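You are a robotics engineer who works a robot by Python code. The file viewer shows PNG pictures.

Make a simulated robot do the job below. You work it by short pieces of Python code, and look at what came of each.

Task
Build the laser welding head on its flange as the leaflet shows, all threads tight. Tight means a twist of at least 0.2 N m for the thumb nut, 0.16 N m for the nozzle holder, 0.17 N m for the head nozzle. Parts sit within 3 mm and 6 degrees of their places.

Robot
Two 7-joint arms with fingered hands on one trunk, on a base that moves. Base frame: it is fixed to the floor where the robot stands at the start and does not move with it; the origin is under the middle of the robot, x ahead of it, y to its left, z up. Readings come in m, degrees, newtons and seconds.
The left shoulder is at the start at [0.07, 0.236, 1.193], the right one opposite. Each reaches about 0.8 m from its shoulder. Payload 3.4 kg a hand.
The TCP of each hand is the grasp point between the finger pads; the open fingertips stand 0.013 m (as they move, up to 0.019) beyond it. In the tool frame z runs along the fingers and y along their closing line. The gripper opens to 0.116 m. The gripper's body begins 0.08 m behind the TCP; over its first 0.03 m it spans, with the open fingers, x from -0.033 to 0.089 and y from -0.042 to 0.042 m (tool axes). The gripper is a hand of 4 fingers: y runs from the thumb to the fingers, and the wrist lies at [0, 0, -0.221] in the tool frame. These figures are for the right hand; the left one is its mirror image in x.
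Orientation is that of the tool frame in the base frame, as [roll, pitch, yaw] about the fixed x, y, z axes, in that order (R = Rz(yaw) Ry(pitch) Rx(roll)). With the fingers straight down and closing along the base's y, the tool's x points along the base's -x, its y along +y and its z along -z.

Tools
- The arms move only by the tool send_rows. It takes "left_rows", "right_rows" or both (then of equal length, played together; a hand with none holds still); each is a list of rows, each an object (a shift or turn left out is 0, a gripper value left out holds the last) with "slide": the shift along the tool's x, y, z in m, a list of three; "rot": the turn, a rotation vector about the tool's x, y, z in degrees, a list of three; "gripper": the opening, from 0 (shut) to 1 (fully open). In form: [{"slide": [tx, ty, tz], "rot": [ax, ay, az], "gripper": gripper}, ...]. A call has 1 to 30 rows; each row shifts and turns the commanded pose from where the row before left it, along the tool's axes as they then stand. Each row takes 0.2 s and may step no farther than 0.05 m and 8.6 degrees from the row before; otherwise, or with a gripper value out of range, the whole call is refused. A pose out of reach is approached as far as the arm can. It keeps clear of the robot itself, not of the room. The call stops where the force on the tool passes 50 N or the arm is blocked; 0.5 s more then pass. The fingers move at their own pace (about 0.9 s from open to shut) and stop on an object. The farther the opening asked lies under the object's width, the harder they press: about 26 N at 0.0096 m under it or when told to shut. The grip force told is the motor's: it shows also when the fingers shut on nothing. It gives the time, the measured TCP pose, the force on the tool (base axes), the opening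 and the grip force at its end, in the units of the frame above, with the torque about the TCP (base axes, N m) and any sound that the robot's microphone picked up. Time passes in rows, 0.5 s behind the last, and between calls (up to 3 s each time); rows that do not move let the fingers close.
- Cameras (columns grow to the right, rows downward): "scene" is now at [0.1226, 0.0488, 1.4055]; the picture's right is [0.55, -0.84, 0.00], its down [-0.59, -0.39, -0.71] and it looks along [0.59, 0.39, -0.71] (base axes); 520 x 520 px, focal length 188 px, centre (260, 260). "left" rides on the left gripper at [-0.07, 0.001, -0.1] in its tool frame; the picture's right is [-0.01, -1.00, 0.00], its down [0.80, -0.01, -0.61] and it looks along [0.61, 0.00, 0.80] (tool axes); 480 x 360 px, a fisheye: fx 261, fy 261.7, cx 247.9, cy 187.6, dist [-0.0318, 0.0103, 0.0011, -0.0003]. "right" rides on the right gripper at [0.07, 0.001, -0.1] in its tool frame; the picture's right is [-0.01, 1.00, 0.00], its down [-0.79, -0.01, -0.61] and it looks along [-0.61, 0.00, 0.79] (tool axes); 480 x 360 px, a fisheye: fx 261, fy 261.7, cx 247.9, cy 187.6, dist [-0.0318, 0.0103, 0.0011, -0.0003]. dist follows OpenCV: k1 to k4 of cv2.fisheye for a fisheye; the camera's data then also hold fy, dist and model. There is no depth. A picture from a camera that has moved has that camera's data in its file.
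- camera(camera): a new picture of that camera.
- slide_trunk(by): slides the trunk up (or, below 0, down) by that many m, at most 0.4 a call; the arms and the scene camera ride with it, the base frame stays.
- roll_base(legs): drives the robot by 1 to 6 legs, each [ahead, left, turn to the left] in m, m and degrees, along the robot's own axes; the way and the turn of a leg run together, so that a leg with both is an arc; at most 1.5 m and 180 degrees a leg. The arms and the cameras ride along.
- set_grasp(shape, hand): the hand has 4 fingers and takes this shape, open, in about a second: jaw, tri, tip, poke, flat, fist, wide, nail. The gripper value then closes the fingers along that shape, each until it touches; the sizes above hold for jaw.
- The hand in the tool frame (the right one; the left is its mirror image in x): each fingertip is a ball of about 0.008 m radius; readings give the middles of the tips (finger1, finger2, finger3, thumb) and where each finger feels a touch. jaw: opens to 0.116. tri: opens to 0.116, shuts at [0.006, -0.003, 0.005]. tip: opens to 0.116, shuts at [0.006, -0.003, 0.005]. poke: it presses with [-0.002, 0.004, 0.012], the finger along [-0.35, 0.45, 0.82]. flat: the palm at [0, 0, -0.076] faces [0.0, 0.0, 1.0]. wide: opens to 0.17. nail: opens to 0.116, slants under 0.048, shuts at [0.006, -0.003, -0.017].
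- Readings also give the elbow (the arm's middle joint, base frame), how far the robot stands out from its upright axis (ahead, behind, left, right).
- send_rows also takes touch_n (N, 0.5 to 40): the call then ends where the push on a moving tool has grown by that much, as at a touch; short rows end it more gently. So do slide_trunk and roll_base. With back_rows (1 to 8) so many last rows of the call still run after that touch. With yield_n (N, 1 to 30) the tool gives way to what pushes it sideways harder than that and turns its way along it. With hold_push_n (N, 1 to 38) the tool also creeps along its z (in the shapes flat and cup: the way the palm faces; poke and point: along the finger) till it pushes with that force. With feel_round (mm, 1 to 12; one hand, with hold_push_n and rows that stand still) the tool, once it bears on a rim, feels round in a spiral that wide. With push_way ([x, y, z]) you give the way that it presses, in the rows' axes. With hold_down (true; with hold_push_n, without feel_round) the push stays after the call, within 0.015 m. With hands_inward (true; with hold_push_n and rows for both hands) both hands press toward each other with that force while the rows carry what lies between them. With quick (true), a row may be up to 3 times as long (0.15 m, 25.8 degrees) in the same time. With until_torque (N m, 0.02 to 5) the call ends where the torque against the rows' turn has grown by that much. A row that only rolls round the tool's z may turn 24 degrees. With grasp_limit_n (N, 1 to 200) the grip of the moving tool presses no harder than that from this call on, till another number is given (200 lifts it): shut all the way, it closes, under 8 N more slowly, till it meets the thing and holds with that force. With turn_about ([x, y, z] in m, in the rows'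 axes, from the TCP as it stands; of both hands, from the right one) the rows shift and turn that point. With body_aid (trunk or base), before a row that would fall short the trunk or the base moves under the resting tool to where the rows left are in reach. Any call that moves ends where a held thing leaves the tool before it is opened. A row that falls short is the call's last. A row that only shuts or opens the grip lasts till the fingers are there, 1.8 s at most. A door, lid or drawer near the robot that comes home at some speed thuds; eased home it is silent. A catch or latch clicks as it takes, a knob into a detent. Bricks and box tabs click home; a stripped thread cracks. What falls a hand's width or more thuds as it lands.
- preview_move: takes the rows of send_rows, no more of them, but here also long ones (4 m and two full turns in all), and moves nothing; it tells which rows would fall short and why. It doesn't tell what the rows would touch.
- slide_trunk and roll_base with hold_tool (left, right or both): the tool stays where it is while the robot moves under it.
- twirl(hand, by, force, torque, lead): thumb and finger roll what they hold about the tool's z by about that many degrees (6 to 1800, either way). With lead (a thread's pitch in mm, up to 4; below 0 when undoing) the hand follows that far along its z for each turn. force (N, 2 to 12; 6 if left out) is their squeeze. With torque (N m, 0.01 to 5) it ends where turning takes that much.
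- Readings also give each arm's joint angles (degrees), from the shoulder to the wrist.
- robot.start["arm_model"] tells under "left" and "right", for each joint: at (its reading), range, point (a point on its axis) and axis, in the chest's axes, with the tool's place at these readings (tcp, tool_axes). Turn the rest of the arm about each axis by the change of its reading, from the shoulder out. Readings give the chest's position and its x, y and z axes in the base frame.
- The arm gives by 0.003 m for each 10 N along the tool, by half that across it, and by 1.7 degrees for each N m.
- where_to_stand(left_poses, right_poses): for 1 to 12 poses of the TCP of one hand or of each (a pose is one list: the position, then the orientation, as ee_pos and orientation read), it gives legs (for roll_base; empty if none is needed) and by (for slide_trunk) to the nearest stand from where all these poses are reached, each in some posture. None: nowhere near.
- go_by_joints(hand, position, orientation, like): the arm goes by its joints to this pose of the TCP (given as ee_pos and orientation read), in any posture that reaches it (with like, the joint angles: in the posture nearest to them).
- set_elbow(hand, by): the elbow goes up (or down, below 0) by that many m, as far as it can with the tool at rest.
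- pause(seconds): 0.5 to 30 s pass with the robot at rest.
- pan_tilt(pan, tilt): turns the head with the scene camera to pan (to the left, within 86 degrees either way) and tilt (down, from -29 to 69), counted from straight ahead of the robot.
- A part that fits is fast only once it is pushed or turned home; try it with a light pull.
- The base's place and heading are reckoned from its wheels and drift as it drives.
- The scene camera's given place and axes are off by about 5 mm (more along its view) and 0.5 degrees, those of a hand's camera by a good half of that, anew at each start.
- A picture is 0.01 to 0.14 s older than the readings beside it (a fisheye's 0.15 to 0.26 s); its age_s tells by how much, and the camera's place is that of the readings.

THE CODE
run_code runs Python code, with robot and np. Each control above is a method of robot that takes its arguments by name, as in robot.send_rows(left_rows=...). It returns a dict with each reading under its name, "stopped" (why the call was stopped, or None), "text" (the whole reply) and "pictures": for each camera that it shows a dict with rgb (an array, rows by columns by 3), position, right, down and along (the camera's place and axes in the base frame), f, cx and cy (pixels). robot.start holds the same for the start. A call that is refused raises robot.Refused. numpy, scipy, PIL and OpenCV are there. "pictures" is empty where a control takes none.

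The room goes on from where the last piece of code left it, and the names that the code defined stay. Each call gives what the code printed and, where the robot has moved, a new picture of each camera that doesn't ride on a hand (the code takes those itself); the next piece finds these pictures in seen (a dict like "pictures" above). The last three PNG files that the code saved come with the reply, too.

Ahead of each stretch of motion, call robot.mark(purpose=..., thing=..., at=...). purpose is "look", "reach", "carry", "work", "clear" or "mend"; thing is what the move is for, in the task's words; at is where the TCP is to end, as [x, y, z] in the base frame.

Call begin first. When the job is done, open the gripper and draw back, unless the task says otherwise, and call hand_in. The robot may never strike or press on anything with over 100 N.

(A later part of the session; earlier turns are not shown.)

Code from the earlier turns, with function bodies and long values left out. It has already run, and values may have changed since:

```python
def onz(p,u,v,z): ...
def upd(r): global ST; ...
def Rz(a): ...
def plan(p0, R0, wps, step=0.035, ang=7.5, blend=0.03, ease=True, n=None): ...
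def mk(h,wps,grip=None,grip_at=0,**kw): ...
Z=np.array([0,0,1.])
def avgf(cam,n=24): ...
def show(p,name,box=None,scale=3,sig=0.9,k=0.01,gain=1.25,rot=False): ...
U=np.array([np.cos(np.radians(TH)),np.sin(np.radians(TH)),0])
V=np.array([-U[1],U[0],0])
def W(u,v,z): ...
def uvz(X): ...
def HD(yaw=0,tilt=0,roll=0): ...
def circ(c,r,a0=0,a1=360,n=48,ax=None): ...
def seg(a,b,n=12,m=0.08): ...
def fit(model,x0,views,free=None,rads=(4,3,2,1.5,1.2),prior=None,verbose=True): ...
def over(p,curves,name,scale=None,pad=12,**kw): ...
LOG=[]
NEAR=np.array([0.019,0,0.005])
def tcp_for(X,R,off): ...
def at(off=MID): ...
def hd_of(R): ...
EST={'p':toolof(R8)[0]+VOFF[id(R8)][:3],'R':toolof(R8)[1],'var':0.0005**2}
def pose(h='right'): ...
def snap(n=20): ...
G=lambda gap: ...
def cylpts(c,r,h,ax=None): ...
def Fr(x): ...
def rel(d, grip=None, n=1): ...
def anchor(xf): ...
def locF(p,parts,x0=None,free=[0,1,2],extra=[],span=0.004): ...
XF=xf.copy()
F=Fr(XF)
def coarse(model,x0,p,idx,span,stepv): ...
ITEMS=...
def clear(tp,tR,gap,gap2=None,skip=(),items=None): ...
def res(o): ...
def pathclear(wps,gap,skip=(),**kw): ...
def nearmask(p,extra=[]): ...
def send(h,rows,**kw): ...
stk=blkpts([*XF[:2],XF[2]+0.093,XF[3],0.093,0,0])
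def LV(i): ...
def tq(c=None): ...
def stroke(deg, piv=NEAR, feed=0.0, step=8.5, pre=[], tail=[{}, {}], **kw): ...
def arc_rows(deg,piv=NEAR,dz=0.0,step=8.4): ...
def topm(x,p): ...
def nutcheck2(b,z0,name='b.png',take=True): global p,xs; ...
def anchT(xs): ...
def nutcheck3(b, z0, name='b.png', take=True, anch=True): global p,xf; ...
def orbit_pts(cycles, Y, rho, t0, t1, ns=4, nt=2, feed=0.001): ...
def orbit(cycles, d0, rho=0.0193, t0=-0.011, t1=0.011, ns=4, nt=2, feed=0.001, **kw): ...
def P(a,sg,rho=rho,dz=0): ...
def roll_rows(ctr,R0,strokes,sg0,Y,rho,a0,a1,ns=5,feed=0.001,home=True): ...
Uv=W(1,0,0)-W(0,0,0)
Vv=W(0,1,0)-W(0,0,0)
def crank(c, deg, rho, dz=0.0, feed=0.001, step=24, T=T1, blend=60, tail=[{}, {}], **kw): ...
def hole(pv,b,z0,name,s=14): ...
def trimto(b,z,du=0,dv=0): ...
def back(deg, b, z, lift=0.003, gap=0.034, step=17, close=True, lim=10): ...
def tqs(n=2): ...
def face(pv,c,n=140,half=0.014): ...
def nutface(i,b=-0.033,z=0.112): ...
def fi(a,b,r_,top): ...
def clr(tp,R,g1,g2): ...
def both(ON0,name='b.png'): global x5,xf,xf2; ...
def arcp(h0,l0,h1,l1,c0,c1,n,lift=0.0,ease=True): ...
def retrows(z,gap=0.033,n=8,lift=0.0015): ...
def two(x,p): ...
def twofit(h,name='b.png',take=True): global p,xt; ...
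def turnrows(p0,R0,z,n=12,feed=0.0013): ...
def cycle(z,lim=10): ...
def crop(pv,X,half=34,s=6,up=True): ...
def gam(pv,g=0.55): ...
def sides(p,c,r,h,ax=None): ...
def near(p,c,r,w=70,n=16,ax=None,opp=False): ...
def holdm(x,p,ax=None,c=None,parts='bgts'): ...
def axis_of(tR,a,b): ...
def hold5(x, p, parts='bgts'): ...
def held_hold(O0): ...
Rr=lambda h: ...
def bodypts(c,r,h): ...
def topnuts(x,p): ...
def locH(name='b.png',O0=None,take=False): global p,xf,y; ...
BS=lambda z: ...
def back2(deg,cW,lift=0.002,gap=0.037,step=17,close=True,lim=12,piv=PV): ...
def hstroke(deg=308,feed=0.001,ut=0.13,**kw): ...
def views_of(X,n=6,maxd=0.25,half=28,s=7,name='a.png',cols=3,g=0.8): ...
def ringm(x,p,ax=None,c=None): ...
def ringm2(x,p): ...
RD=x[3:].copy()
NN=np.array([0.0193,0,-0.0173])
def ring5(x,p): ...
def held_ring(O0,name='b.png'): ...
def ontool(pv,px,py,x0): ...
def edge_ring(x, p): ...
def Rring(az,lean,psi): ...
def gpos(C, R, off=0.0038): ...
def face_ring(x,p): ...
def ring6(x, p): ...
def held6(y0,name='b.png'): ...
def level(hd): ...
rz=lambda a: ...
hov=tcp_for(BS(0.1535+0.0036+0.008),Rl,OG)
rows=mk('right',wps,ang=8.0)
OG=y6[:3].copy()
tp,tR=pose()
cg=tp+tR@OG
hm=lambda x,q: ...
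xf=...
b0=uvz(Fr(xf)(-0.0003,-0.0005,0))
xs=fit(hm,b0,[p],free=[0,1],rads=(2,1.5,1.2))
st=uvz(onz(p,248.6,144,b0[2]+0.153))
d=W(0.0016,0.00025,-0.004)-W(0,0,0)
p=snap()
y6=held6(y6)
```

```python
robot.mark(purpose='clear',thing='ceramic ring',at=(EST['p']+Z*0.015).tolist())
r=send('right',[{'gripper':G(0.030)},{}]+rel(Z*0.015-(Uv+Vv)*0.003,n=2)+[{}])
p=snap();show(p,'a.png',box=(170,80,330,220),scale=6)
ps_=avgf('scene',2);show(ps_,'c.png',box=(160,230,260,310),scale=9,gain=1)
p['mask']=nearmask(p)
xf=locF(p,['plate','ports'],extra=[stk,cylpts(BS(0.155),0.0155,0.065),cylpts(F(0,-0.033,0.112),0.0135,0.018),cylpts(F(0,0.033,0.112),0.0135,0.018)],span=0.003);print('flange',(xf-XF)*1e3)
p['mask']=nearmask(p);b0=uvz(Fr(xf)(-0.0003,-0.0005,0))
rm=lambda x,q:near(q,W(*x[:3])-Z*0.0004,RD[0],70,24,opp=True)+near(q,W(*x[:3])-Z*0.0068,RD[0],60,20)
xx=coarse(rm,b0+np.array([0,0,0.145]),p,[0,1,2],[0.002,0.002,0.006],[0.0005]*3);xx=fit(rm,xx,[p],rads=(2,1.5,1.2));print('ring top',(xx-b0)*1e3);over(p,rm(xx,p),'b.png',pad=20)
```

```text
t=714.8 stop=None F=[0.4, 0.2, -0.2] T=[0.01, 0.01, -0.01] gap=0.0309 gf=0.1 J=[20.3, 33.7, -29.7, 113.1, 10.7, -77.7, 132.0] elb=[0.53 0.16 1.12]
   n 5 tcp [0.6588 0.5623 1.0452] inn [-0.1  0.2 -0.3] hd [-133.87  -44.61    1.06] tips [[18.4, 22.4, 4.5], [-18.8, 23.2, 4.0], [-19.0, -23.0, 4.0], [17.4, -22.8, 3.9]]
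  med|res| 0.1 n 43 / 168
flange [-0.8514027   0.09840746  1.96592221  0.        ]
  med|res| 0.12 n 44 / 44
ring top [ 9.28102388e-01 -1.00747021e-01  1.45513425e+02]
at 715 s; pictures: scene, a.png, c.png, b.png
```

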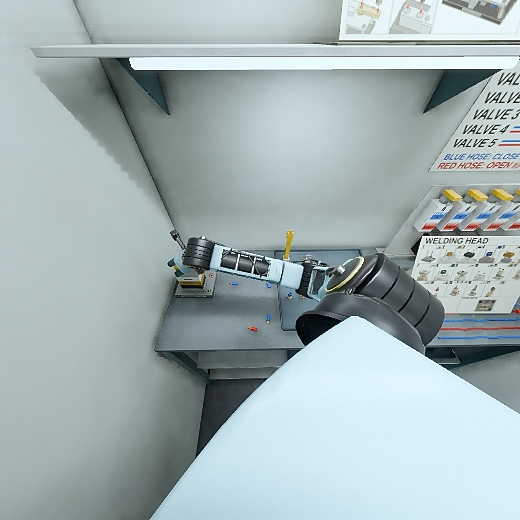

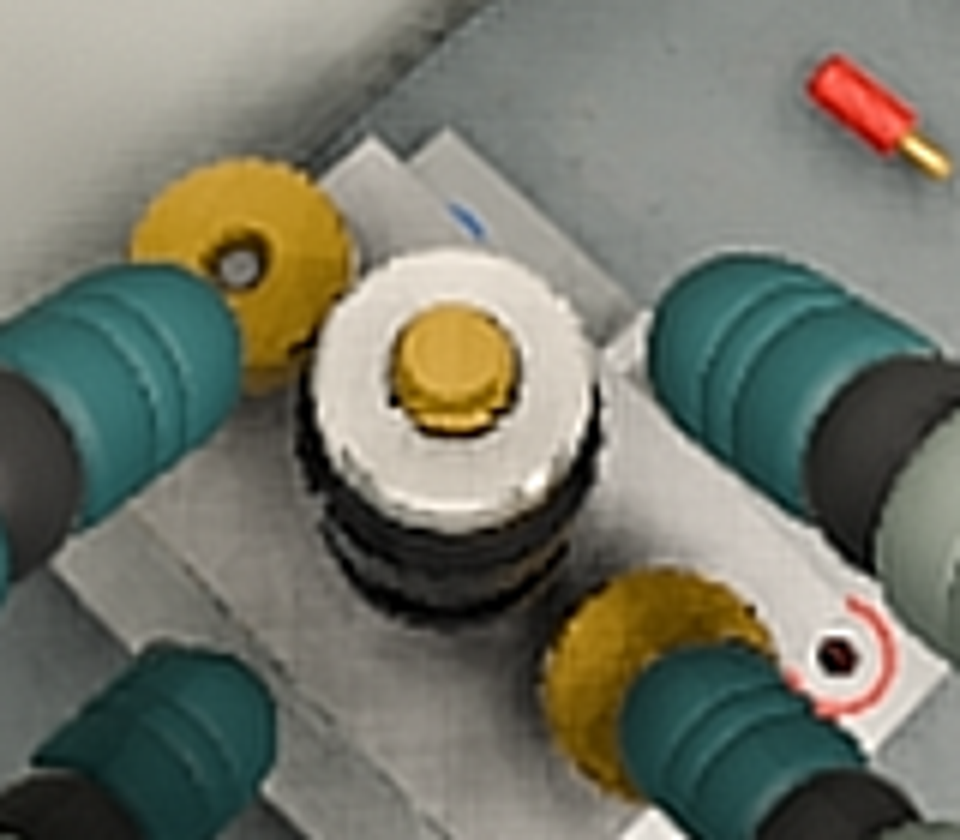

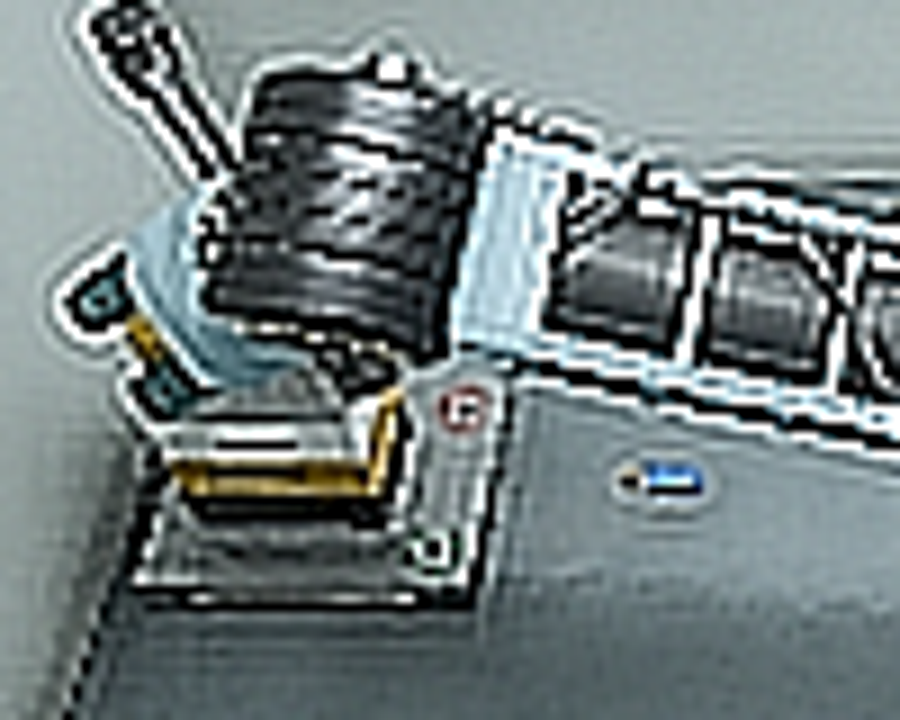

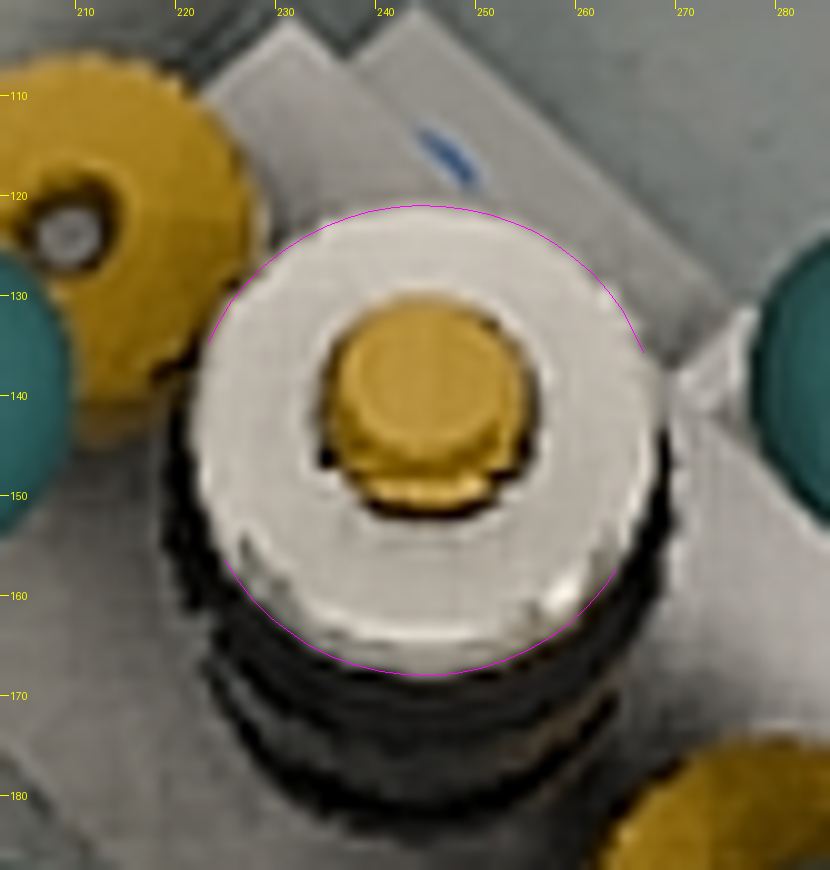

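```python
def conesil(p,c0,r0,c1,r1,A_=None):
    A_=np.array([U,V,Z]).T if A_ is None else A_
    ax=A_[:,2];H=(c1-c0)@ax;apex=c0+ax*H*r0/(r0-r1);d=A_.T@(p['position']-apex);az=np.arctan2(d[1],d[0]);D=np.hypot(d[0],d[1]);k=(r0-r1)/H
    cw=np.clip(-k*d[2]/D,-0.999,0.999);w=np.arccos(cw);o=[]
    for s in (-1,1):
        e=np.cos(az+s*w)*A_[:,0]+np.sin(az+s*w)*A_[:,1];o.append(seg(c0+e*r0+(c1+e*r1-c0-e*r0)*0.25,c0+e*r0+(c1+e*r1-c0-e*r0)*0.9,10))
    return o
def nozm(x,p,A_=None,c=None,parts='bect'):
    rb,hb_,rc,ht,rt=x[3:8];zz=Z if A_ is None else A_[:,2];c=W(*x[:3]) if c is None else c;o=[]
    if 'b' in parts:o+=near(p,c+zz*0.0003,rb,55,ax=A_)
    if 'e' in parts:o+=near(p,c+zz*hb_,rc,60,ax=A_)
    if 'c' in parts:o+=conesil(p,c+zz*hb_,rc,c+zz*ht,rt,A_)
    if 't' in parts:o+=near(p,c+zz*(ht-0.0003),rt,80,10,ax=A_,opp=True)
    if 's' in parts:o+=sides(p,c+zz*(hb_-0.001),rb,hb_-0.002,A_)
    return o
X=W(0.668,0.083,0.865);vn=views_of(X,n=12,maxd=0.3,half=32,s=5,cols=4)
```

```text
[35, 157, 32, 156, 54, 49, 53] [[-0.017, -0.022, 0.109], [-0.043, 0.013, 0.12], [-0.016, -0.024, 0.14], [-0.043, 0.012, 0.142], [-0.056, -0.141, 0.114], [-0.01, -0.162, 0.109], [-0.055, -0.141, 0.149]]
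at 715 s; pictures: a.png
```

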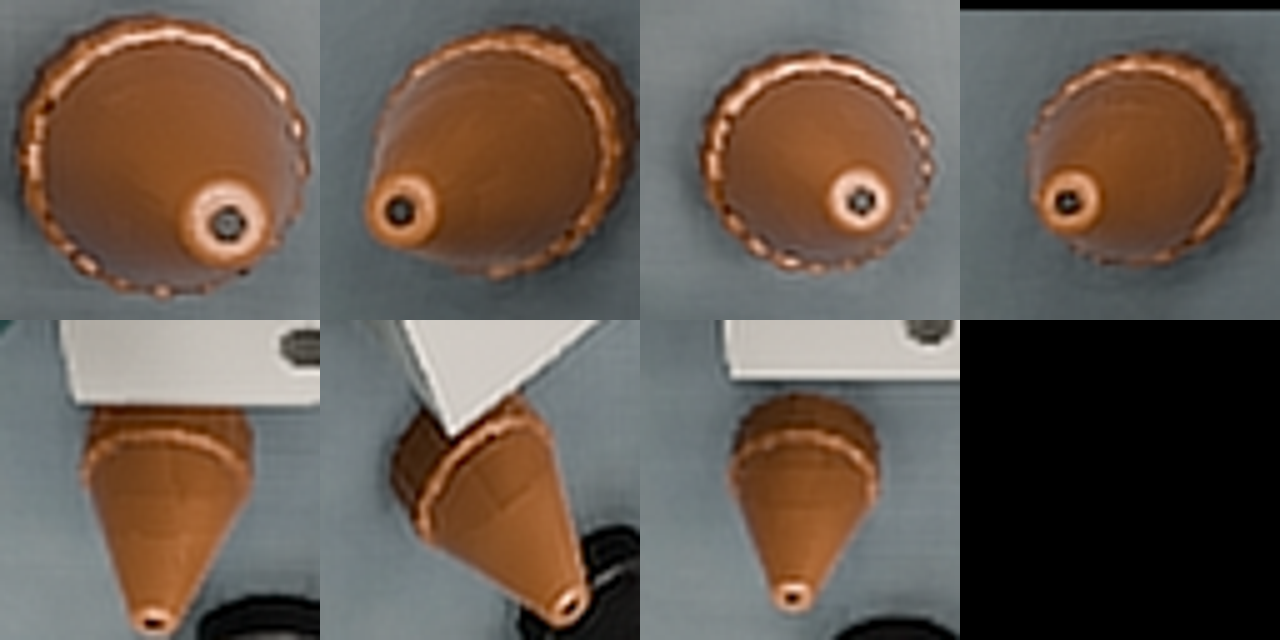

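```python
vs=[LV(i) for i in (157,156,53,54,49,35)]
for v in vs: v.pop('mask',None)
x0=np.array([0.668,0.083,0.8553,0.0117,0.009,0.0103,0.032,0.003])
# per-view offsets
def multi(x):
    o=[]
    return o
offs=[]
for v in vs:
    xx=coarse(nozm,x0,v,[0,1],[0.003,0.003],[0.0005]*2);xx=fit(nozm,xx,[v],free=[0,1],rads=(2,1.5,1.2),verbose=False);offs.append(xx[:2]-x0[:2])
print(np.round(np.array(offs)*1e3,1))
vs2=[]
for v,o in zip(vs,offs):
    q=dict(v);q['position']=v['position']-(U*o[0]+V*o[1]);vs2.append(q)
xz=fit(nozm,x0,vs2,free=[0,1,3,4,5,6,7],rads=(2,1.5,1.2));print(xz.round(4))
over(vs2[2],nozm(xz,vs2[2])+near(vs2[2],W(*xz[:3])+Z*xz[4],xz[3],80),'a.png',pad=8);over(vs2[4],nozm(xz,vs2[4])+near(vs2[4],W(*xz[:3])+Z*xz[4],xz[3],80),'b.png',pad=8)
```

```text
[[-1.1  0.1]
 [-1.1  0.4]
 [-1.2 -1.3]
 [ 0.2  1.5]
 [-0.1  1.5]
 [-0.8 -0. ]]
  med|res| 0.26 n 286 / 372
[0.6681 0.0829 0.8553 0.0119 0.0092 0.0104 0.0341 0.0025]
at 715 s; pictures: a.png, b.png
```

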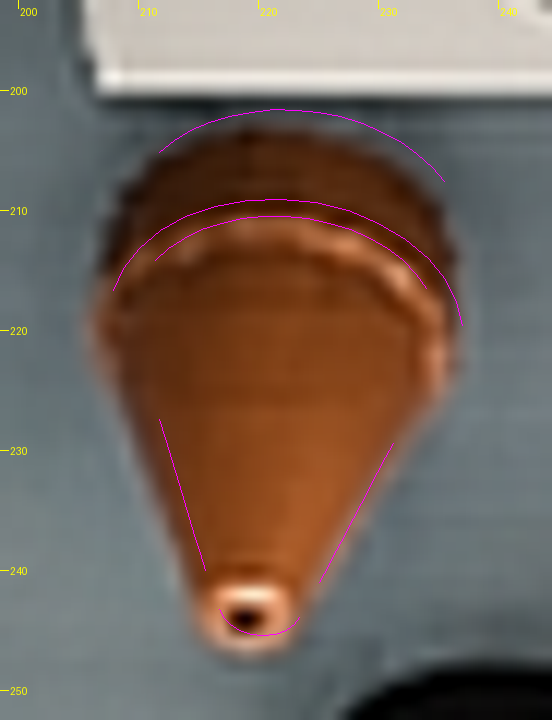

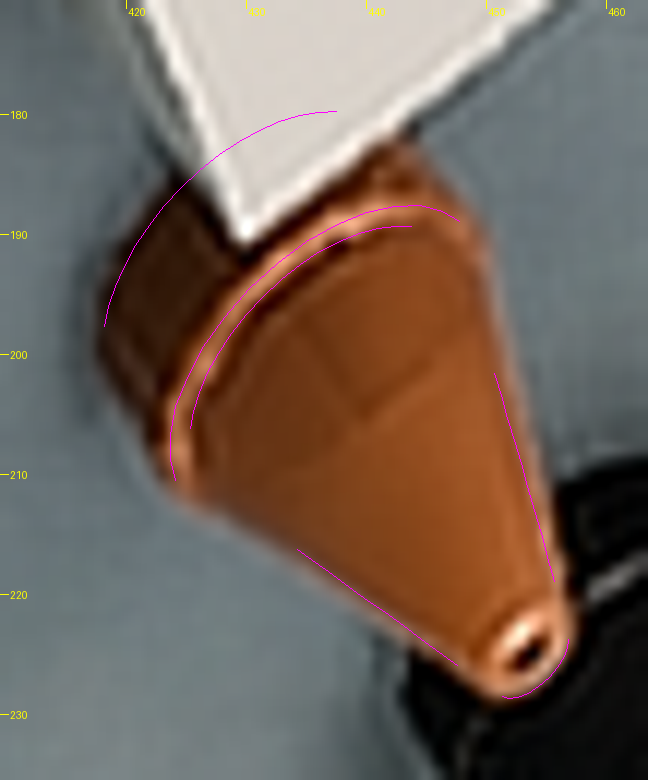

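```python
pv=LV(165);print(pv['raw']['st']['time'],pv['raw']['st']['right_shape'],pv['raw']['st']['right_fingertips'][0])
for i in range(163,170): s=LOG[i]['st'];print(i,s['time'],s['right_shape'],s['right_fingertips'][0])
pv=LV(166)
for x0_ in (0.0193,0.026,0.029): print(x0_,ontool(pv,1143/2.5,530/2.5,x0_),ontool(pv,100/2.5,550/2.5,x0_),'tipshape',ontool(pv,1028/2.5,472/2.5,x0_),ontool(pv,206/2.5,495/2.5,x0_))
```

```text
644.8 tip [0.0188, 0.0195, 0.0044]
163 624.8 tip [0.0192, 0.0193, 0.0041]
164 638.0 tip [0.0191, 0.022, 0.0046]
165 644.8 tip [0.0188, 0.0195, 0.0044]
166 655.1 nail [0.0188, 0.0663, 0.0045]
167 657.0 nail [0.0193, 0.0222, -0.0174]
168 658.2 nail [0.0191, 0.0256, -0.0161]
169 663.1 nail [0.019, 0.0186, -0.0179]
0.0193 [ 19.3  80.9 -48.3] [ 19.3 -74.2 -50.9] tipshape [ 19.3  64.7 -33.8] [ 19.3 -59.4 -38. ]
0.026 [ 26.   70.8 -55. ] [ 26.  -64.5 -57.3] tipshape [ 26.   56.7 -42.3] [ 26.  -51.6 -46. ]
0.029 [ 29.   66.4 -58. ] [ 29.  -60.2 -60.1] tipshape [ 29.   53.2 -46.1] [ 29.  -48.2 -49.6]
at 715 s; pictures: none, as the robot has not moved
```

```python
NX=np.array([0.6675,0.0832,0.8553]);NDm=np.array([0.0119,0.0092,0.0104,0.0341,0.0027])
ITEMS['holderS']=[fi(0,0,0.0147,0.1308),fi(0,0,0.0122,0.1455),fi(0,0,0.005,0.1537)]
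p0,R0=pose();Rp=HD(-53,4.5);hov=tcp_for(W(*NX)+Z*0.048,Rp,NEAR)
wps=[(p0+Z*0.012-(Uv*0.3+Vv)*0.03,R0),(W(0.665,0.38,1.04),HD(-100,-22)),(W(0.675,0.13,0.97),HD(-60,2)),(hov,Rp)]
print(pathclear(wps,0.032),clear(hov,Rp,0.116))
rows=mk('right',wps,grip=G(0.07),grip_at=12);o=robot.preview_move(right_rows=mk('right',wps+[(hov-Z*0.065,Rp)]))['text'];print(len(rows),o[:60])
if 'every row is in reach' in o:
    robot.mark(purpose='reach',thing='head nozzle',at=hov.tolist())
    r=send('right',rows+[{}])
    upd(robot.set_grasp(shape='nail',hand='right'))
    p=snap();p.pop('mask',None);show(p,'a.png',scale=2)
    x=coarse(nozm,np.r_[NX,NDm],p,[0,1],[0.004,0.004],[0.0005]*2);x=fit(nozm,x,[p],free=[0,1],rads=(2,1.5,1.2));print(x[:3],(at(NEAR)-x[:3])*1e3)
    over(p,nozm(x,p),'b.png',pad=15)
```

```text
('holderS', np.float64(16.4)) [('fitG', np.float64(53.7)), ('nozzle', np.float64(54.2))]
18 every row is in reach
right fingertips at the last pose, as 
t=719.5 stop=None F=[0.4, -0.1, 0.2] T=[0.01, 0.0, 0.03] gap=0.0698 gf=0.0 J=[-50.9, 38.7, 42.8, 109.0, 51.0, -82.5, -3.4] elb=[ 0.4  -0.06  1.19]
   n 19 tcp [0.6789 0.0687 0.9102] inn [0.3 0.6 0.7] hd [-5.327e+01  4.210e+00 -4.000e-02] tips [[18.6, 42.3, 5.0], [-18.7, 43.6, 4.7], [-19.0, -42.9, 5.3], [18.2, -43.2, 5.0]]
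  med|res| 0.2 n 60 / 62
[0.66814774 0.08395782 0.8553    ] [-0.40053767 -0.32720494 48.51904142]
at 720 s; pictures: scene, a.png, b.png
```

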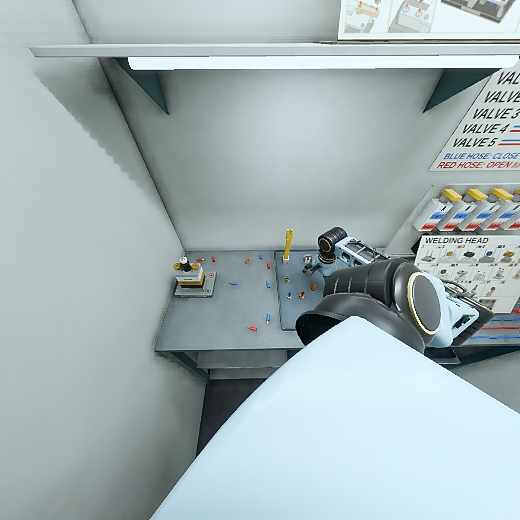

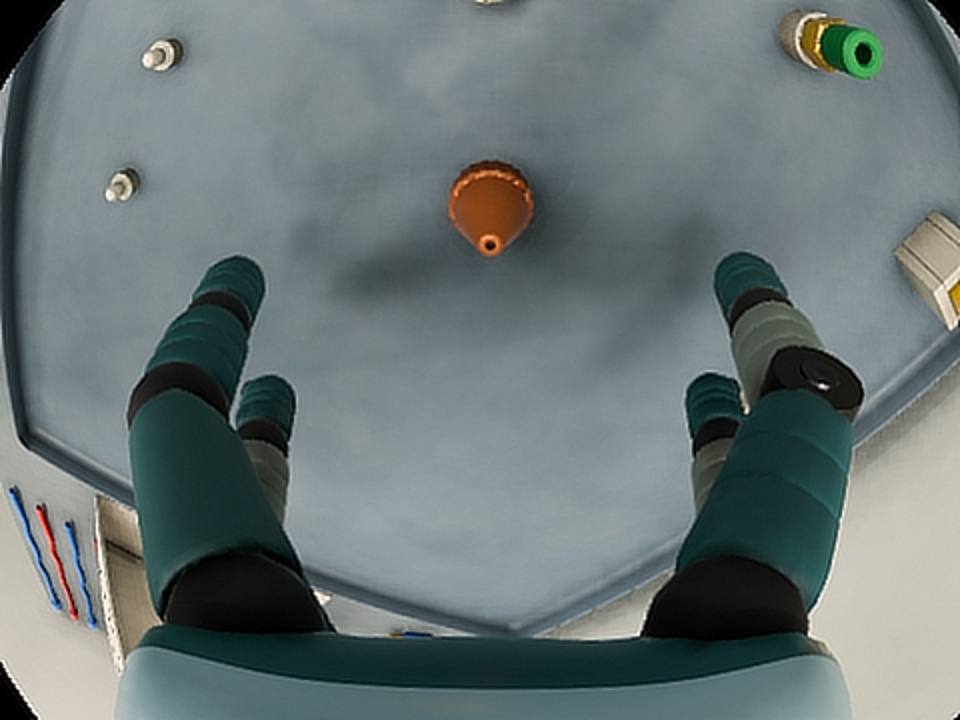

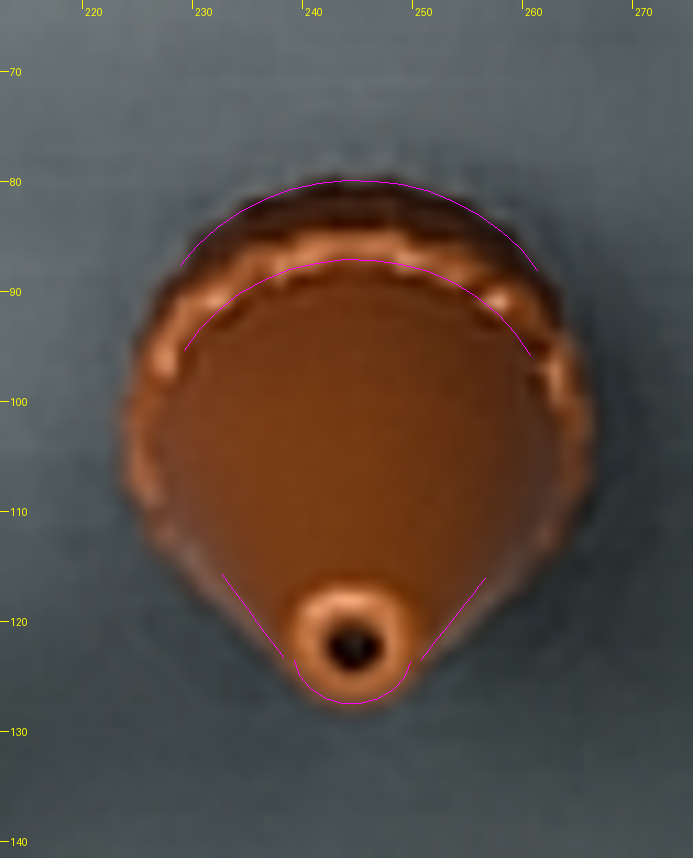

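```python
p0,R0=pose();tg=tcp_for(W(x[0],x[1],0.8553+0.013),R0,NN);d=tg-p0
robot.mark(purpose='reach',thing='head nozzle',at=(tg-Z*0.005).tolist())
rows=rel(d*np.array([1,1,0.3]),grip=G(0.037),n=3)+rel(Z*d[2]*0.55,n=3)+rel(Z*d[2]*0.15)+[{},{}]
print(robot.preview_move(right_rows=rows+rel(-Z*0.008))['text'][:60])
r=send('right',rows,touch_n=5) if False else send('right',rows)
p=snap();p.pop('mask',None)
nz=lambda y,q:nozm(y,q,parts='bet')
x=fit(nz,x,[p],free=[0,1,2,4,6],rads=(3,2,1.5,1.2),prior=lambda y:np.array([(y[2]-0.8553)*1000,(y[4]-0.0092)*300,(y[6]-0.0341)*300]));print(x.round(4),(at(NN)-x[:3])*1e3)
over(p,nozm(x,p),'b.png',pad=30)
```

```text
every row is in reach
right fingertips at the last pose, as 
t=722.5 stop=None F=[1.0, -0.4, -0.2] T=[0.04, -0.01, -0.03] gap=0.0362 gf=0.1 J=[-45.7, 38.6, 33.7, 99.6, 47.3, -74.6, -4.9] elb=[ 0.41 -0.04  1.17]
   n 9 tcp [0.6805 0.0671 0.8528] inn [ 0.3 -1.   0.7] hd [-5.327e+01  4.230e+00 -5.000e-02] tips [[19.0, 24.1, -16.5], [-18.7, 25.4, -17.4], [-18.8, -24.7, -17.0], [19.2, -25.0, -17.2]]
   left_mean force : [-0.04, 0.24, -0.02]
   right_mean force : [0.71, -0.24, -0.31]
  med|res| 0.23 n 39 / 42
[0.668  0.0847 0.8553 0.0119 0.009  0.0104 0.0341 0.0027] [ 0.22589997 -1.13342829 13.23551971]
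at 722 s; pictures: scene, b.png
```

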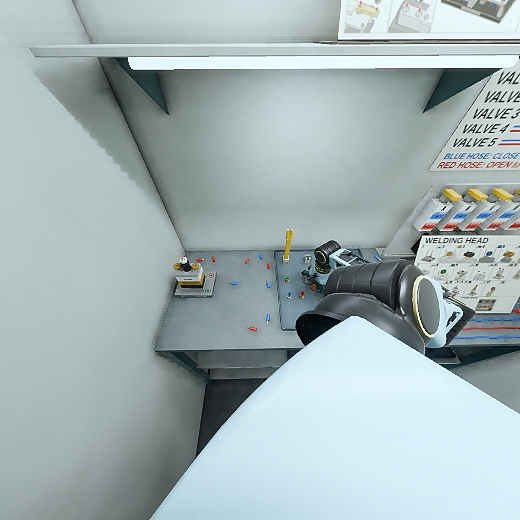

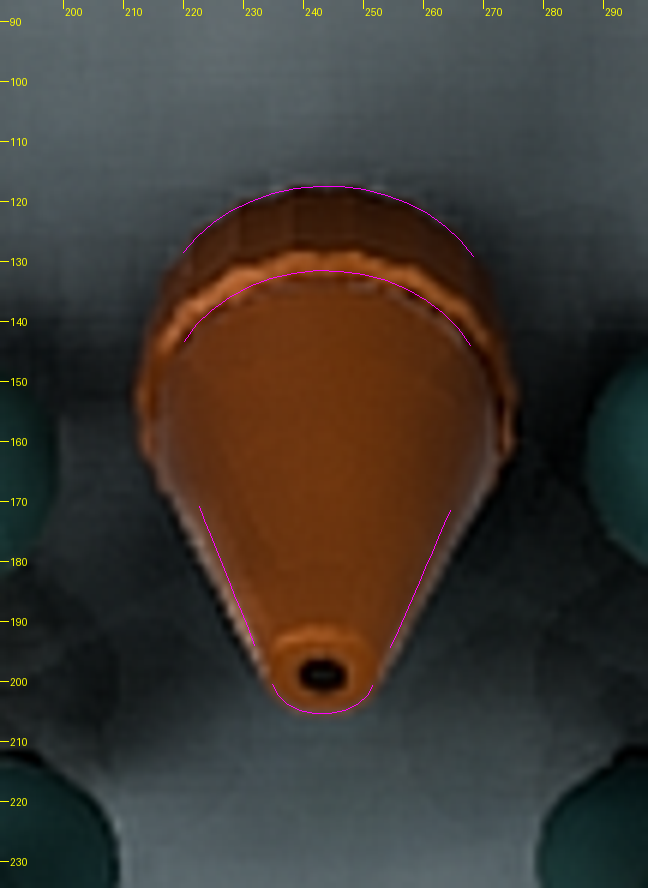

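```python
x=fit(nozm,np.r_[x[:5],0.0109,x[6],0.0032],[p],free=[0,1,5,7],rads=(2,1.5,1.2));print(x.round(4));NDm=x[3:].copy()
d=W(*x[:3])-(EST['p']+EST['R']@NN);d[2]=0
r=send('right',rel(d-Z*0.002)+rel(-Z*0.006,n=6),touch_n=2.0)
r=send('right',[{'gripper':0.0},{},{},{}],grasp_limit_n=2)
r=send('right',rel(-Z*0.003,n=2)+[{}])
def noz5(x,p):
    A_=axis_of(p['tR'],x[3],x[4]);c=p['tp']+p['tR']@x[:3]
    return nozm(np.r_[0,0,0,NDm],p,A_=A_,c=c,parts='bect')
def held_noz(O0,name='b.png'):
    p.pop('mask',None);y=coarse(noz5,np.array([*O0,0,0]),p,[0,1,2],[0.0015]*3,[0.0005]*3)
    y=fit(noz5,y,[p],free=[0,1,2,3,4],rads=(2,1.5,1.2),prior=lambda y:np.array([(y[0]-O0[0])*700,y[3]*0.3,y[4]*0.1]));print('nozzle base',(y[:3]*1e3).round(2),y[3:].round(1));over(p,noz5(y,p),name,pad=25);return y
p=snap();yz=held_noz(NN+EST['R'].T@(-Z*0.008))
```

```text
med|res| 0.24 n 49 / 62
[0.6681 0.0847 0.8553 0.0119 0.009  0.0108 0.0341 0.0028]
t=724.3 stop=stopped in row 6 (right hand): the force on the tool changed by as much as was asked; the commanded pose now lies on the row's line, as far along as the tool got F=[0.1, -0.5, 0.2] T=[0.02, 0.01, 0.01] gap=0.0359 gf=0.0 J=[-45.1, 38.5, 32.8, 99.1, 46.9, -74.2, -4.7] elb=[ 0.41 -0.05  1.17]
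   n 7 tcp [0.6797 0.0693 0.8496] inn [-0.6  1.   4.8] hd [-5.325e+01  4.210e+00 -2.000e-02] tips [[18.9, 25.8, -17.2], [-18.7, 25.4, -17.4], [-18.8, -24.7, -17.0], [19.2, -25.0, -17.2]]
   stopped in row 6 (right hand) : the force on the tool changed by as much as was asked; the commanded pose now lies on the row's line, as far along as the tool got
t=726.2 stop=None F=[-0.1, 0.8, -0.6] T=[-0.04, -0.01, -0.01] gap=0.0161 gf=1.9 J=[-45.0, 38.6, 32.8, 99.0, 46.9, -74.2, -4.7] elb=[ 0.41 -0.05  1.17]
   n 4 tcp [0.6797 0.0693 0.8496] inn [ 0.5 -0.3 -0. ] hd [-5.325e+01  4.210e+00 -2.000e-02] tips [[19.4, 18.9, -17.8], [-19.5, 7.0, -18.7], [-18.7, -7.1, -17.7], [19.1, -20.6, -18.2]]
   left_mean force : [0.07, 0.13, -0.08]
   right_mean force : [-0.11, 0.26, -0.2]
   right_touch : [[0.0182, 0.0121, -0.0172], None, None, [0.0172, -0.0125, -0.0168]]
t=726.9 stop=None F=[0.4, 0.1, 3.2] T=[0.03, 0.13, -0.01] gap=0.0155 gf=1.9 J=[-44.8, 38.5, 32.5, 98.6, 46.8, -73.8, -4.9] elb=[ 0.41 -0.05  1.17]
   n 3 tcp [0.6799 0.069  0.847 ] inn [ 0.3 -0.5  0.9] hd [-53.27   4.23  -0.  ] tips [[19.4, 18.9, -17.8], [-19.5, 7.0, -18.7], [-18.7, -7.1, -17.7], [18.1, -19.2, -18.6]]
   right_touch : [[0.0188, 0.0131, -0.0172], None, None, [0.0208, -0.0154, -0.0128]]
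  med|res| 0.12 n 57 / 62
nozzle base [ 21.35  -0.03 -16.57] [-8.4 -0.3]
at 727 s; pictures: scene, b.png
```

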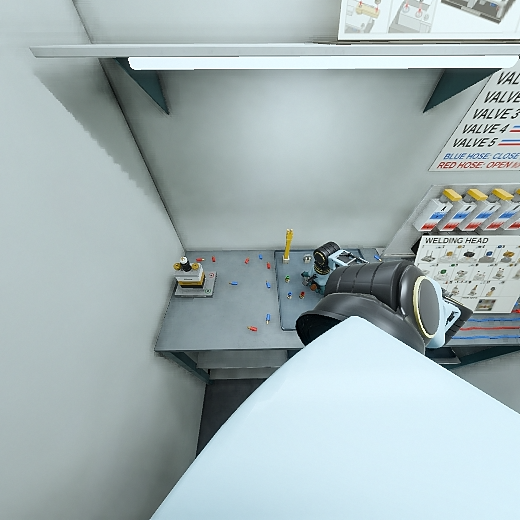

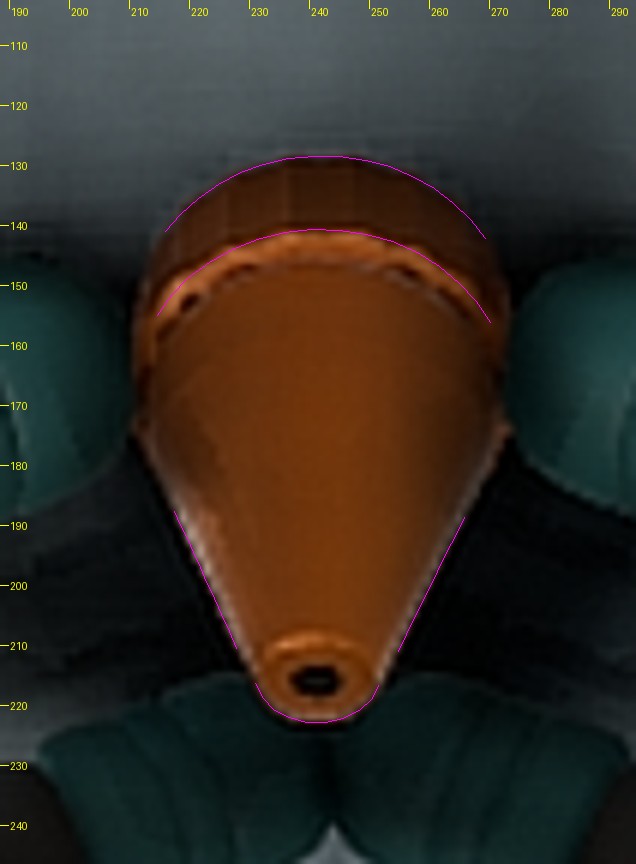

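```python
r=send('right',rel(-Z*0.002,n=2)+[{}])
def noz5(x,p):
    A_=axis_of(p['tR'],x[3],x[4]);c=p['tp']+p['tR']@x[:3];zz=A_[:,2]
    return near(p,c+zz*0.0003,0.0119,50,ax=A_)+near(p,c+zz*0.0085,0.0118,50,ax=A_)+nozm(np.r_[0,0,0,NDm],p,A_=A_,c=c,parts='ct')
def held_noz(O0,name='b.png',wx=2000):
    p.pop('mask',None);y=coarse(noz5,np.array([*O0,0,0]),p,[1,2],[0.0015,0.002],[0.0004]*2)
    y=fit(noz5,y,[p],free=[0,1,2,3,4],rads=(2,1.5,1.2),prior=lambda y:np.array([(y[0]-O0[0])*wx,y[3]*0.5,y[4]*0.2]));print('nozzle base',(y[:3]*1e3).round(2),y[3:].round(1));over(p,noz5(y,p),name,pad=25);return y
p=snap();yz=held_noz(NN+EST['R'].T@(-Z*0.007))
```

```text
t=727.7 stop=None F=[-0.9, 0.3, 7.7] T=[0.05, 0.16, 0.02] gap=0.0157 gf=2.1 J=[-44.6, 38.6, 32.4, 98.1, 47.1, -73.8, -5.2] elb=[ 0.41 -0.04  1.17]
   n 3 tcp [0.6799 0.0693 0.8456] inn [-0.2  0.9  1.7] hd [-5.326e+01  4.190e+00  4.000e-02] tips [[19.4, 18.9, -17.8], [-19.5, 7.0, -18.7], [-18.7, -7.1, -17.7], [18.1, -19.2, -18.6]]
   right_touch : [[0.02, 0.0144, -0.0143], None, None, [0.0227, -0.0159, -0.0115]]
  med|res| 0.23 n 47 / 62
nozzle base [ 20.38   0.12 -13.7 ] [ 0.7 -0. ]
at 728 s; pictures: scene, b.png
```

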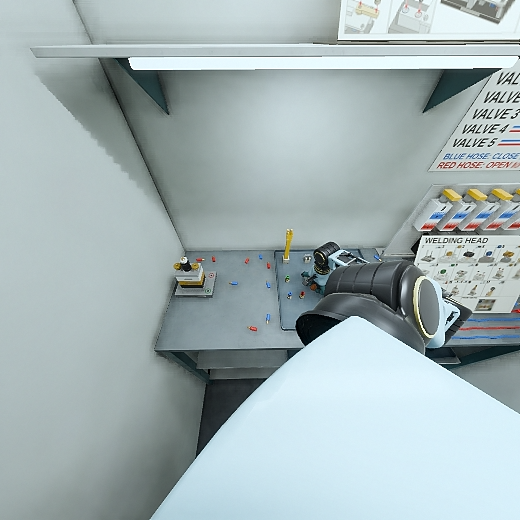

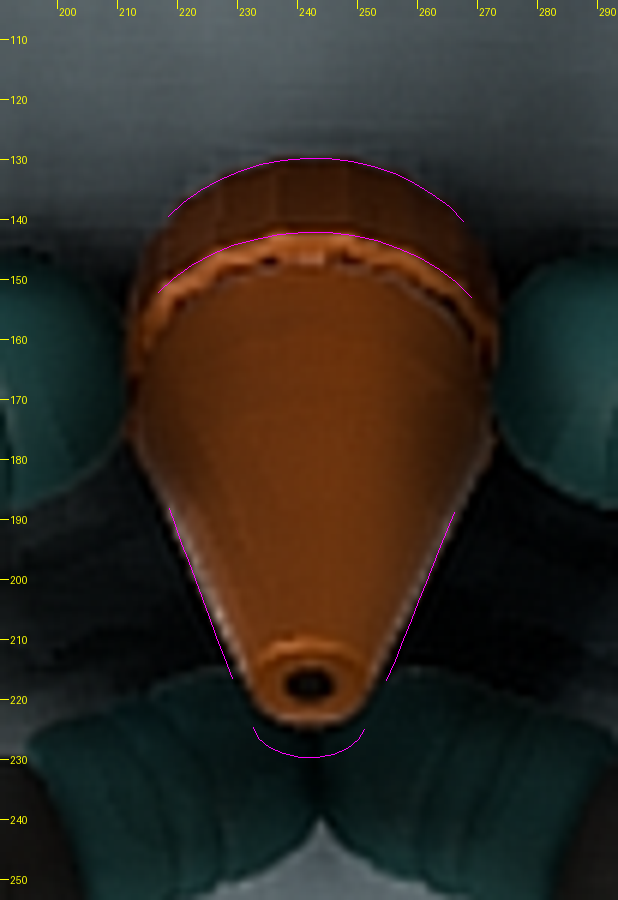

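```python
def nozc(x,p):
    A_=axis_of(p['tR'],0,0);c=p['tp']+p['tR']@np.array([x[0],x[1],x[2]]);zz=A_[:,2];rb,hb_,rc,ht,rt=x[3:8]
    return near(p,c+zz*0.0003,rb,72,24,ax=A_)+near(p,c+zz*hb_,rb,60,20,ax=A_)+conesil(p,c+zz*(hb_+0.0005),rc,c+zz*ht,rt,A_)+near(p,c+zz*(ht-0.0003),rt,80,10,ax=A_,opp=True)
for zb in (-0.0098,-0.011):
    x0=np.array([0.0185,0,zb,0.0122,0.009,0.0115,0.036,0.003])
    x0=coarse(nozc,x0,p,[0,4,6],[0.003,0.001,0.003],[0.0003]*3)
    xc=fit(nozc,x0,[p],free=[0,1,3,4,5,6,7],rads=(2,1.5,1.2));print((xc*1e3).round(2))
    if zb==-0.0098: over(p,nozc(xc,p),'b.png',pad=20);xc0=xc.copy()
```

```text
med|res| 0.12 n 73 / 74
[18.18  0.09 -9.8  12.31  9.43 11.98 33.62  3.1 ]
  med|res| 0.12 n 73 / 74
[ 18.89   0.11 -11.    12.15   9.3   11.82  33.18   3.06]
at 728 s; pictures: b.png
```

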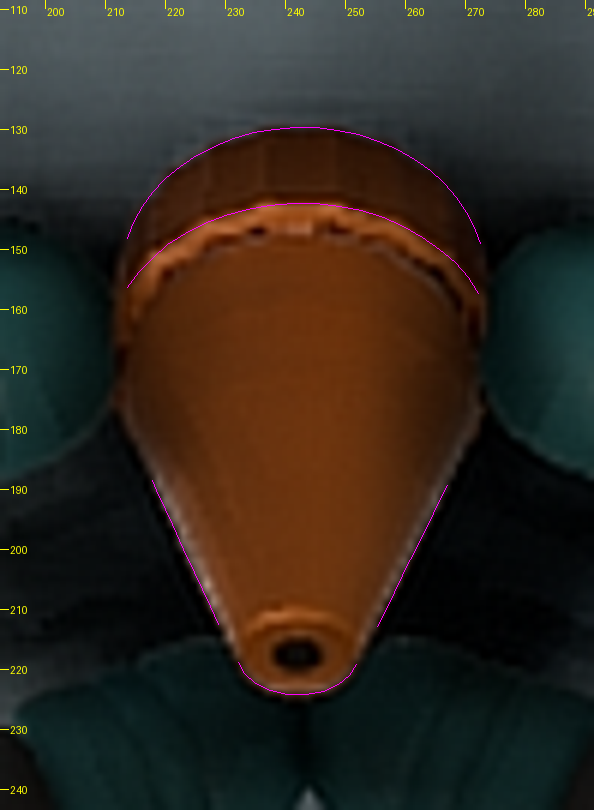

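```python
NDm=np.array([0.0122,0.0094,0.0119,0.0334,0.0031])
def noz5(x,p):
    A_=axis_of(p['tR'],x[3],x[4]);c=p['tp']+p['tR']@x[:3];zz=A_[:,2];rb,hb_,rc,ht,rt=NDm
    return near(p,c+zz*0.0003,rb,65,24,ax=A_)+near(p,c+zz*hb_,rb,55,20,ax=A_)+conesil(p,c+zz*(hb_+0.0005),rc,c+zz*ht,rt,A_)+near(p,c+zz*(ht-0.0003),rt,80,10,ax=A_,opp=True)
def held_noz(O0,name='b.png',wz=1500):
    p.pop('mask',None);y=coarse(noz5,np.array([*O0,0,0]),p,[0,1,2],[0.002,0.0015,0.001],[0.0004]*3)
    y=fit(noz5,y,[p],free=[0,1,2,3,4],rads=(2,1.5,1.2),prior=lambda y:np.array([(y[2]-O0[2])*wz,y[3]*0.3,y[4]*0.2]));print('nozzle base',(y[:3]*1e3).round(2),y[3:].round(1));over(p,noz5(y,p),name,pad=25);return y
hv=-EST['R'][:,0].copy();hv[2]=0
r=send('right',rel(Z*0.003,grip=G(0.031))+[{}]+rel(hv*0.0016)+[{}]+[{'gripper':0.0},{},{}],grasp_limit_n=2)
r=send('right',rel(-Z*0.0025,n=2)+[{},{'gripper':0.0},{},{}],grasp_limit_n=6)
p=snap();yz=held_noz(np.array([0.0198,0,-0.0103]))
```

```text
t=729.7 stop=None F=[0.2, -0.7, 3.1] T=[0.04, 0.04, -0.01] gap=0.0149 gf=2.1 J=[-44.8, 38.6, 32.8, 98.3, 47.1, -73.9, -5.2] elb=[ 0.41 -0.04  1.17]
   n 7 tcp [0.6808 0.0678 0.8482] inn [-0.  -0.7 -1.7] hd [-5.324e+01  4.170e+00  5.000e-02] tips [[19.4, 18.9, -17.8], [-19.5, 7.0, -18.7], [-18.7, -7.1, -17.7], [18.5, -20.7, -18.4]]
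   left_mean force : [0.17, 0.04, -0.04]
   right_mean force : [-0.4, 0.44, 3.75]
   right_touch : [[0.0207, 0.0148, -0.0126], None, None, [0.0204, -0.015, -0.0124]]
t=731.0 stop=None F=[0.9, -1.4, 6.1] T=[0.13, 0.12, -0.01] gap=0.0133 gf=5.9 J=[-44.8, 38.6, 32.8, 98.1, 47.3, -73.7, -5.4] elb=[ 0.41 -0.04  1.17]
   n 6 tcp [0.6808 0.0677 0.8458] inn [-0.2 -0.6  0.8] hd [-53.21   4.13   0.08] tips [[19.4, 17.4, -17.0], [-18.9, 6.0, -18.0], [-19.2, -6.2, -17.5], [18.2, -17.9, -18.0]]
   left_mean force : [0.34, 0.09, -0.19]
   right_mean force : [0.88, -0.32, 6.61]
   right_touch : [[0.0208, 0.0148, -0.0152], None, None, [0.0218, -0.014, -0.0137]]
  med|res| 0.13 n 74 / 74
nozzle base [ 20.4    0.16 -10.21] [0.1 0.1]
at 731 s; pictures: scene, b.png
```

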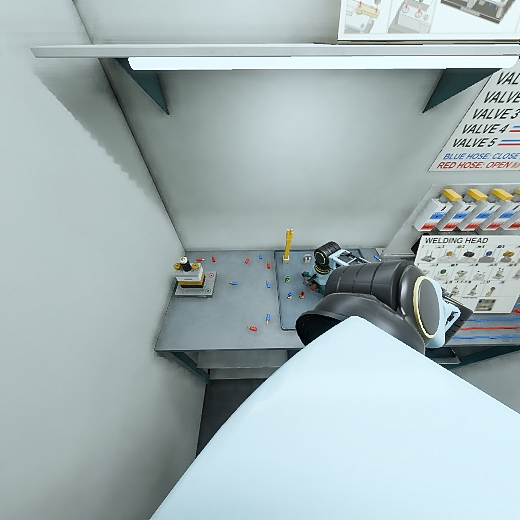

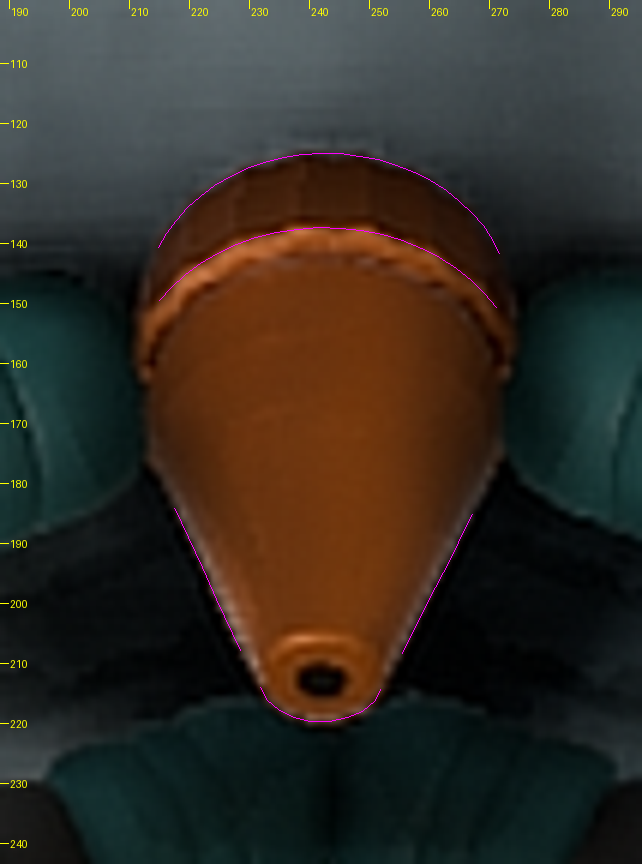

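```python
ITEMS.pop('nozzle',None)
robot.mark(purpose='carry',thing='head nozzle',at=(EST['p']+Z*0.012).tolist())
r=send('right',rel(Z*0.006)+rel(Z*0.008)+[{}])
p=snap();yz1=held_noz(yz[:3],'a.png',wz=500)
```

```text
t=732.0 stop=None F=[-0.2, -0.3, -0.3] T=[0.01, 0.02, -0.02] gap=0.0129 gf=6.6 J=[-46.0, 38.6, 34.4, 100.4, 47.5, -75.3, -4.7] elb=[ 0.41 -0.05  1.17]
   n 3 tcp [0.6807 0.0677 0.8593] inn [-0.2  0.1 -2.6] hd [-53.2    4.22   0.08] tips [[19.5, 17.4, -17.0], [-18.9, 6.0, -18.0], [-19.2, -6.2, -17.5], [17.7, -17.8, -17.6]]
   right_touch : [[0.0182, 0.0122, -0.0177], None, None, [0.0205, -0.013, -0.0166]]
  med|res| 0.17 n 74 / 74
nozzle base [20.47  0.05 -9.21] [ 0.7 -0.2]
at 732 s; pictures: scene, a.png
```

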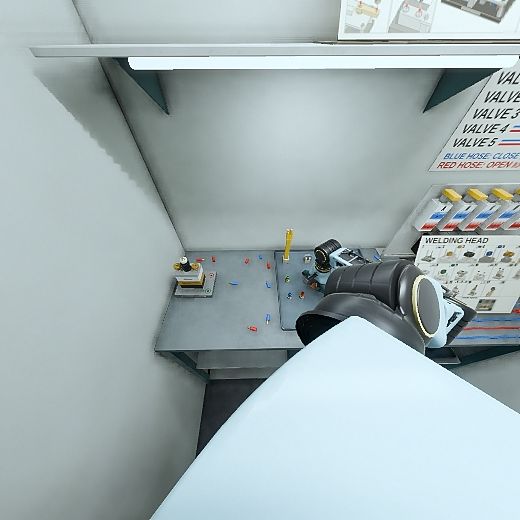

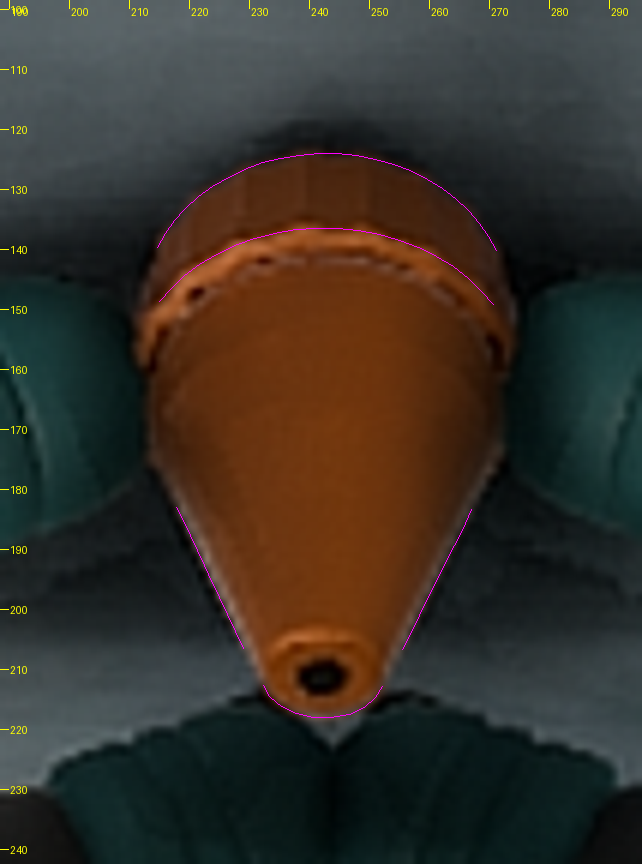

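```python
OZ=yz1[:3].copy();p0,R0=pose();h0=hd_of(R0)[0];Rr=lambda h:Rz(h-h0)@R0
zp=lambda u,v,z,h:(tcp_for(W(u,v,z),Rr(h),OZ),Rr(h))
wps=[zp(0.668,0.09,0.905,-48),zp(0.662,0.22,0.912,0),zp(0.66,0.38,0.925,65)]
ps=plan(p0,R0,wps,step=0.03);print(len(ps),min([clear(a-b@np.array([0,0,0.022]),b,0.06)[0] for a,b in ps],key=lambda t:t[1]))
Rl=Rr(148);hov=tcp_for(BS(0.1535+0.005),Rl,OZ)
wps2=[zp(0.668,0.46,1.03,105),(hov+Z*0.012-Vv*0.025,Rr(140)),(hov,Rl)]
rows=mk('right',wps,step=0.03);print(robot.preview_move(right_rows=rows)['text'][:60]);print(robot.preview_move(right_rows=mk('right',wps+wps2,step=0.045,ang=12))['text'][:160])
robot.mark(purpose='carry',thing='head nozzle',at=hov.tolist())
r=send('right',rows)
p=snap();yz2=held_noz(yz1[:3],'a.png',wz=500)
```

```text
18 ('fitG', np.float64(23.6))
every row is in reach
right fingertips at the last pose, as 
every row is in reach
right fingertips at the last pose, as now bent (base frame): [[0.475, 0.727, 1.053], [0.442, 0.749, 1.057], [0.445, 0.76, 1.057], [0.483, 
t=736.8 stop=None F=[-0.8, -0.3, -0.7] T=[0.06, 0.0, 0.02] gap=0.0125 gf=5.9 J=[16.2, 50.5, -28.3, 98.0, 51.0, -85.0, -80.7] elb=[0.56 0.1  1.16]
   n 18 tcp [0.667  0.3988 0.9133] inn [-1.9 -0.3 -4.1] hd [65.01  3.95 -0.07] tips [[19.5, 17.4, -17.0], [-18.9, 6.0, -18.0], [-19.2, -6.2, -17.5], [17.7, -17.8, -17.6]]
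   right_touch : [[0.0179, 0.0129, -0.0167], None, None, [0.0188, -0.0128, -0.0165]]
  med|res| 0.25 n 64 / 74
nozzle base [20.01  0.2  -8.05] [0.9 0.6]
at 737 s; pictures: scene, a.png
```

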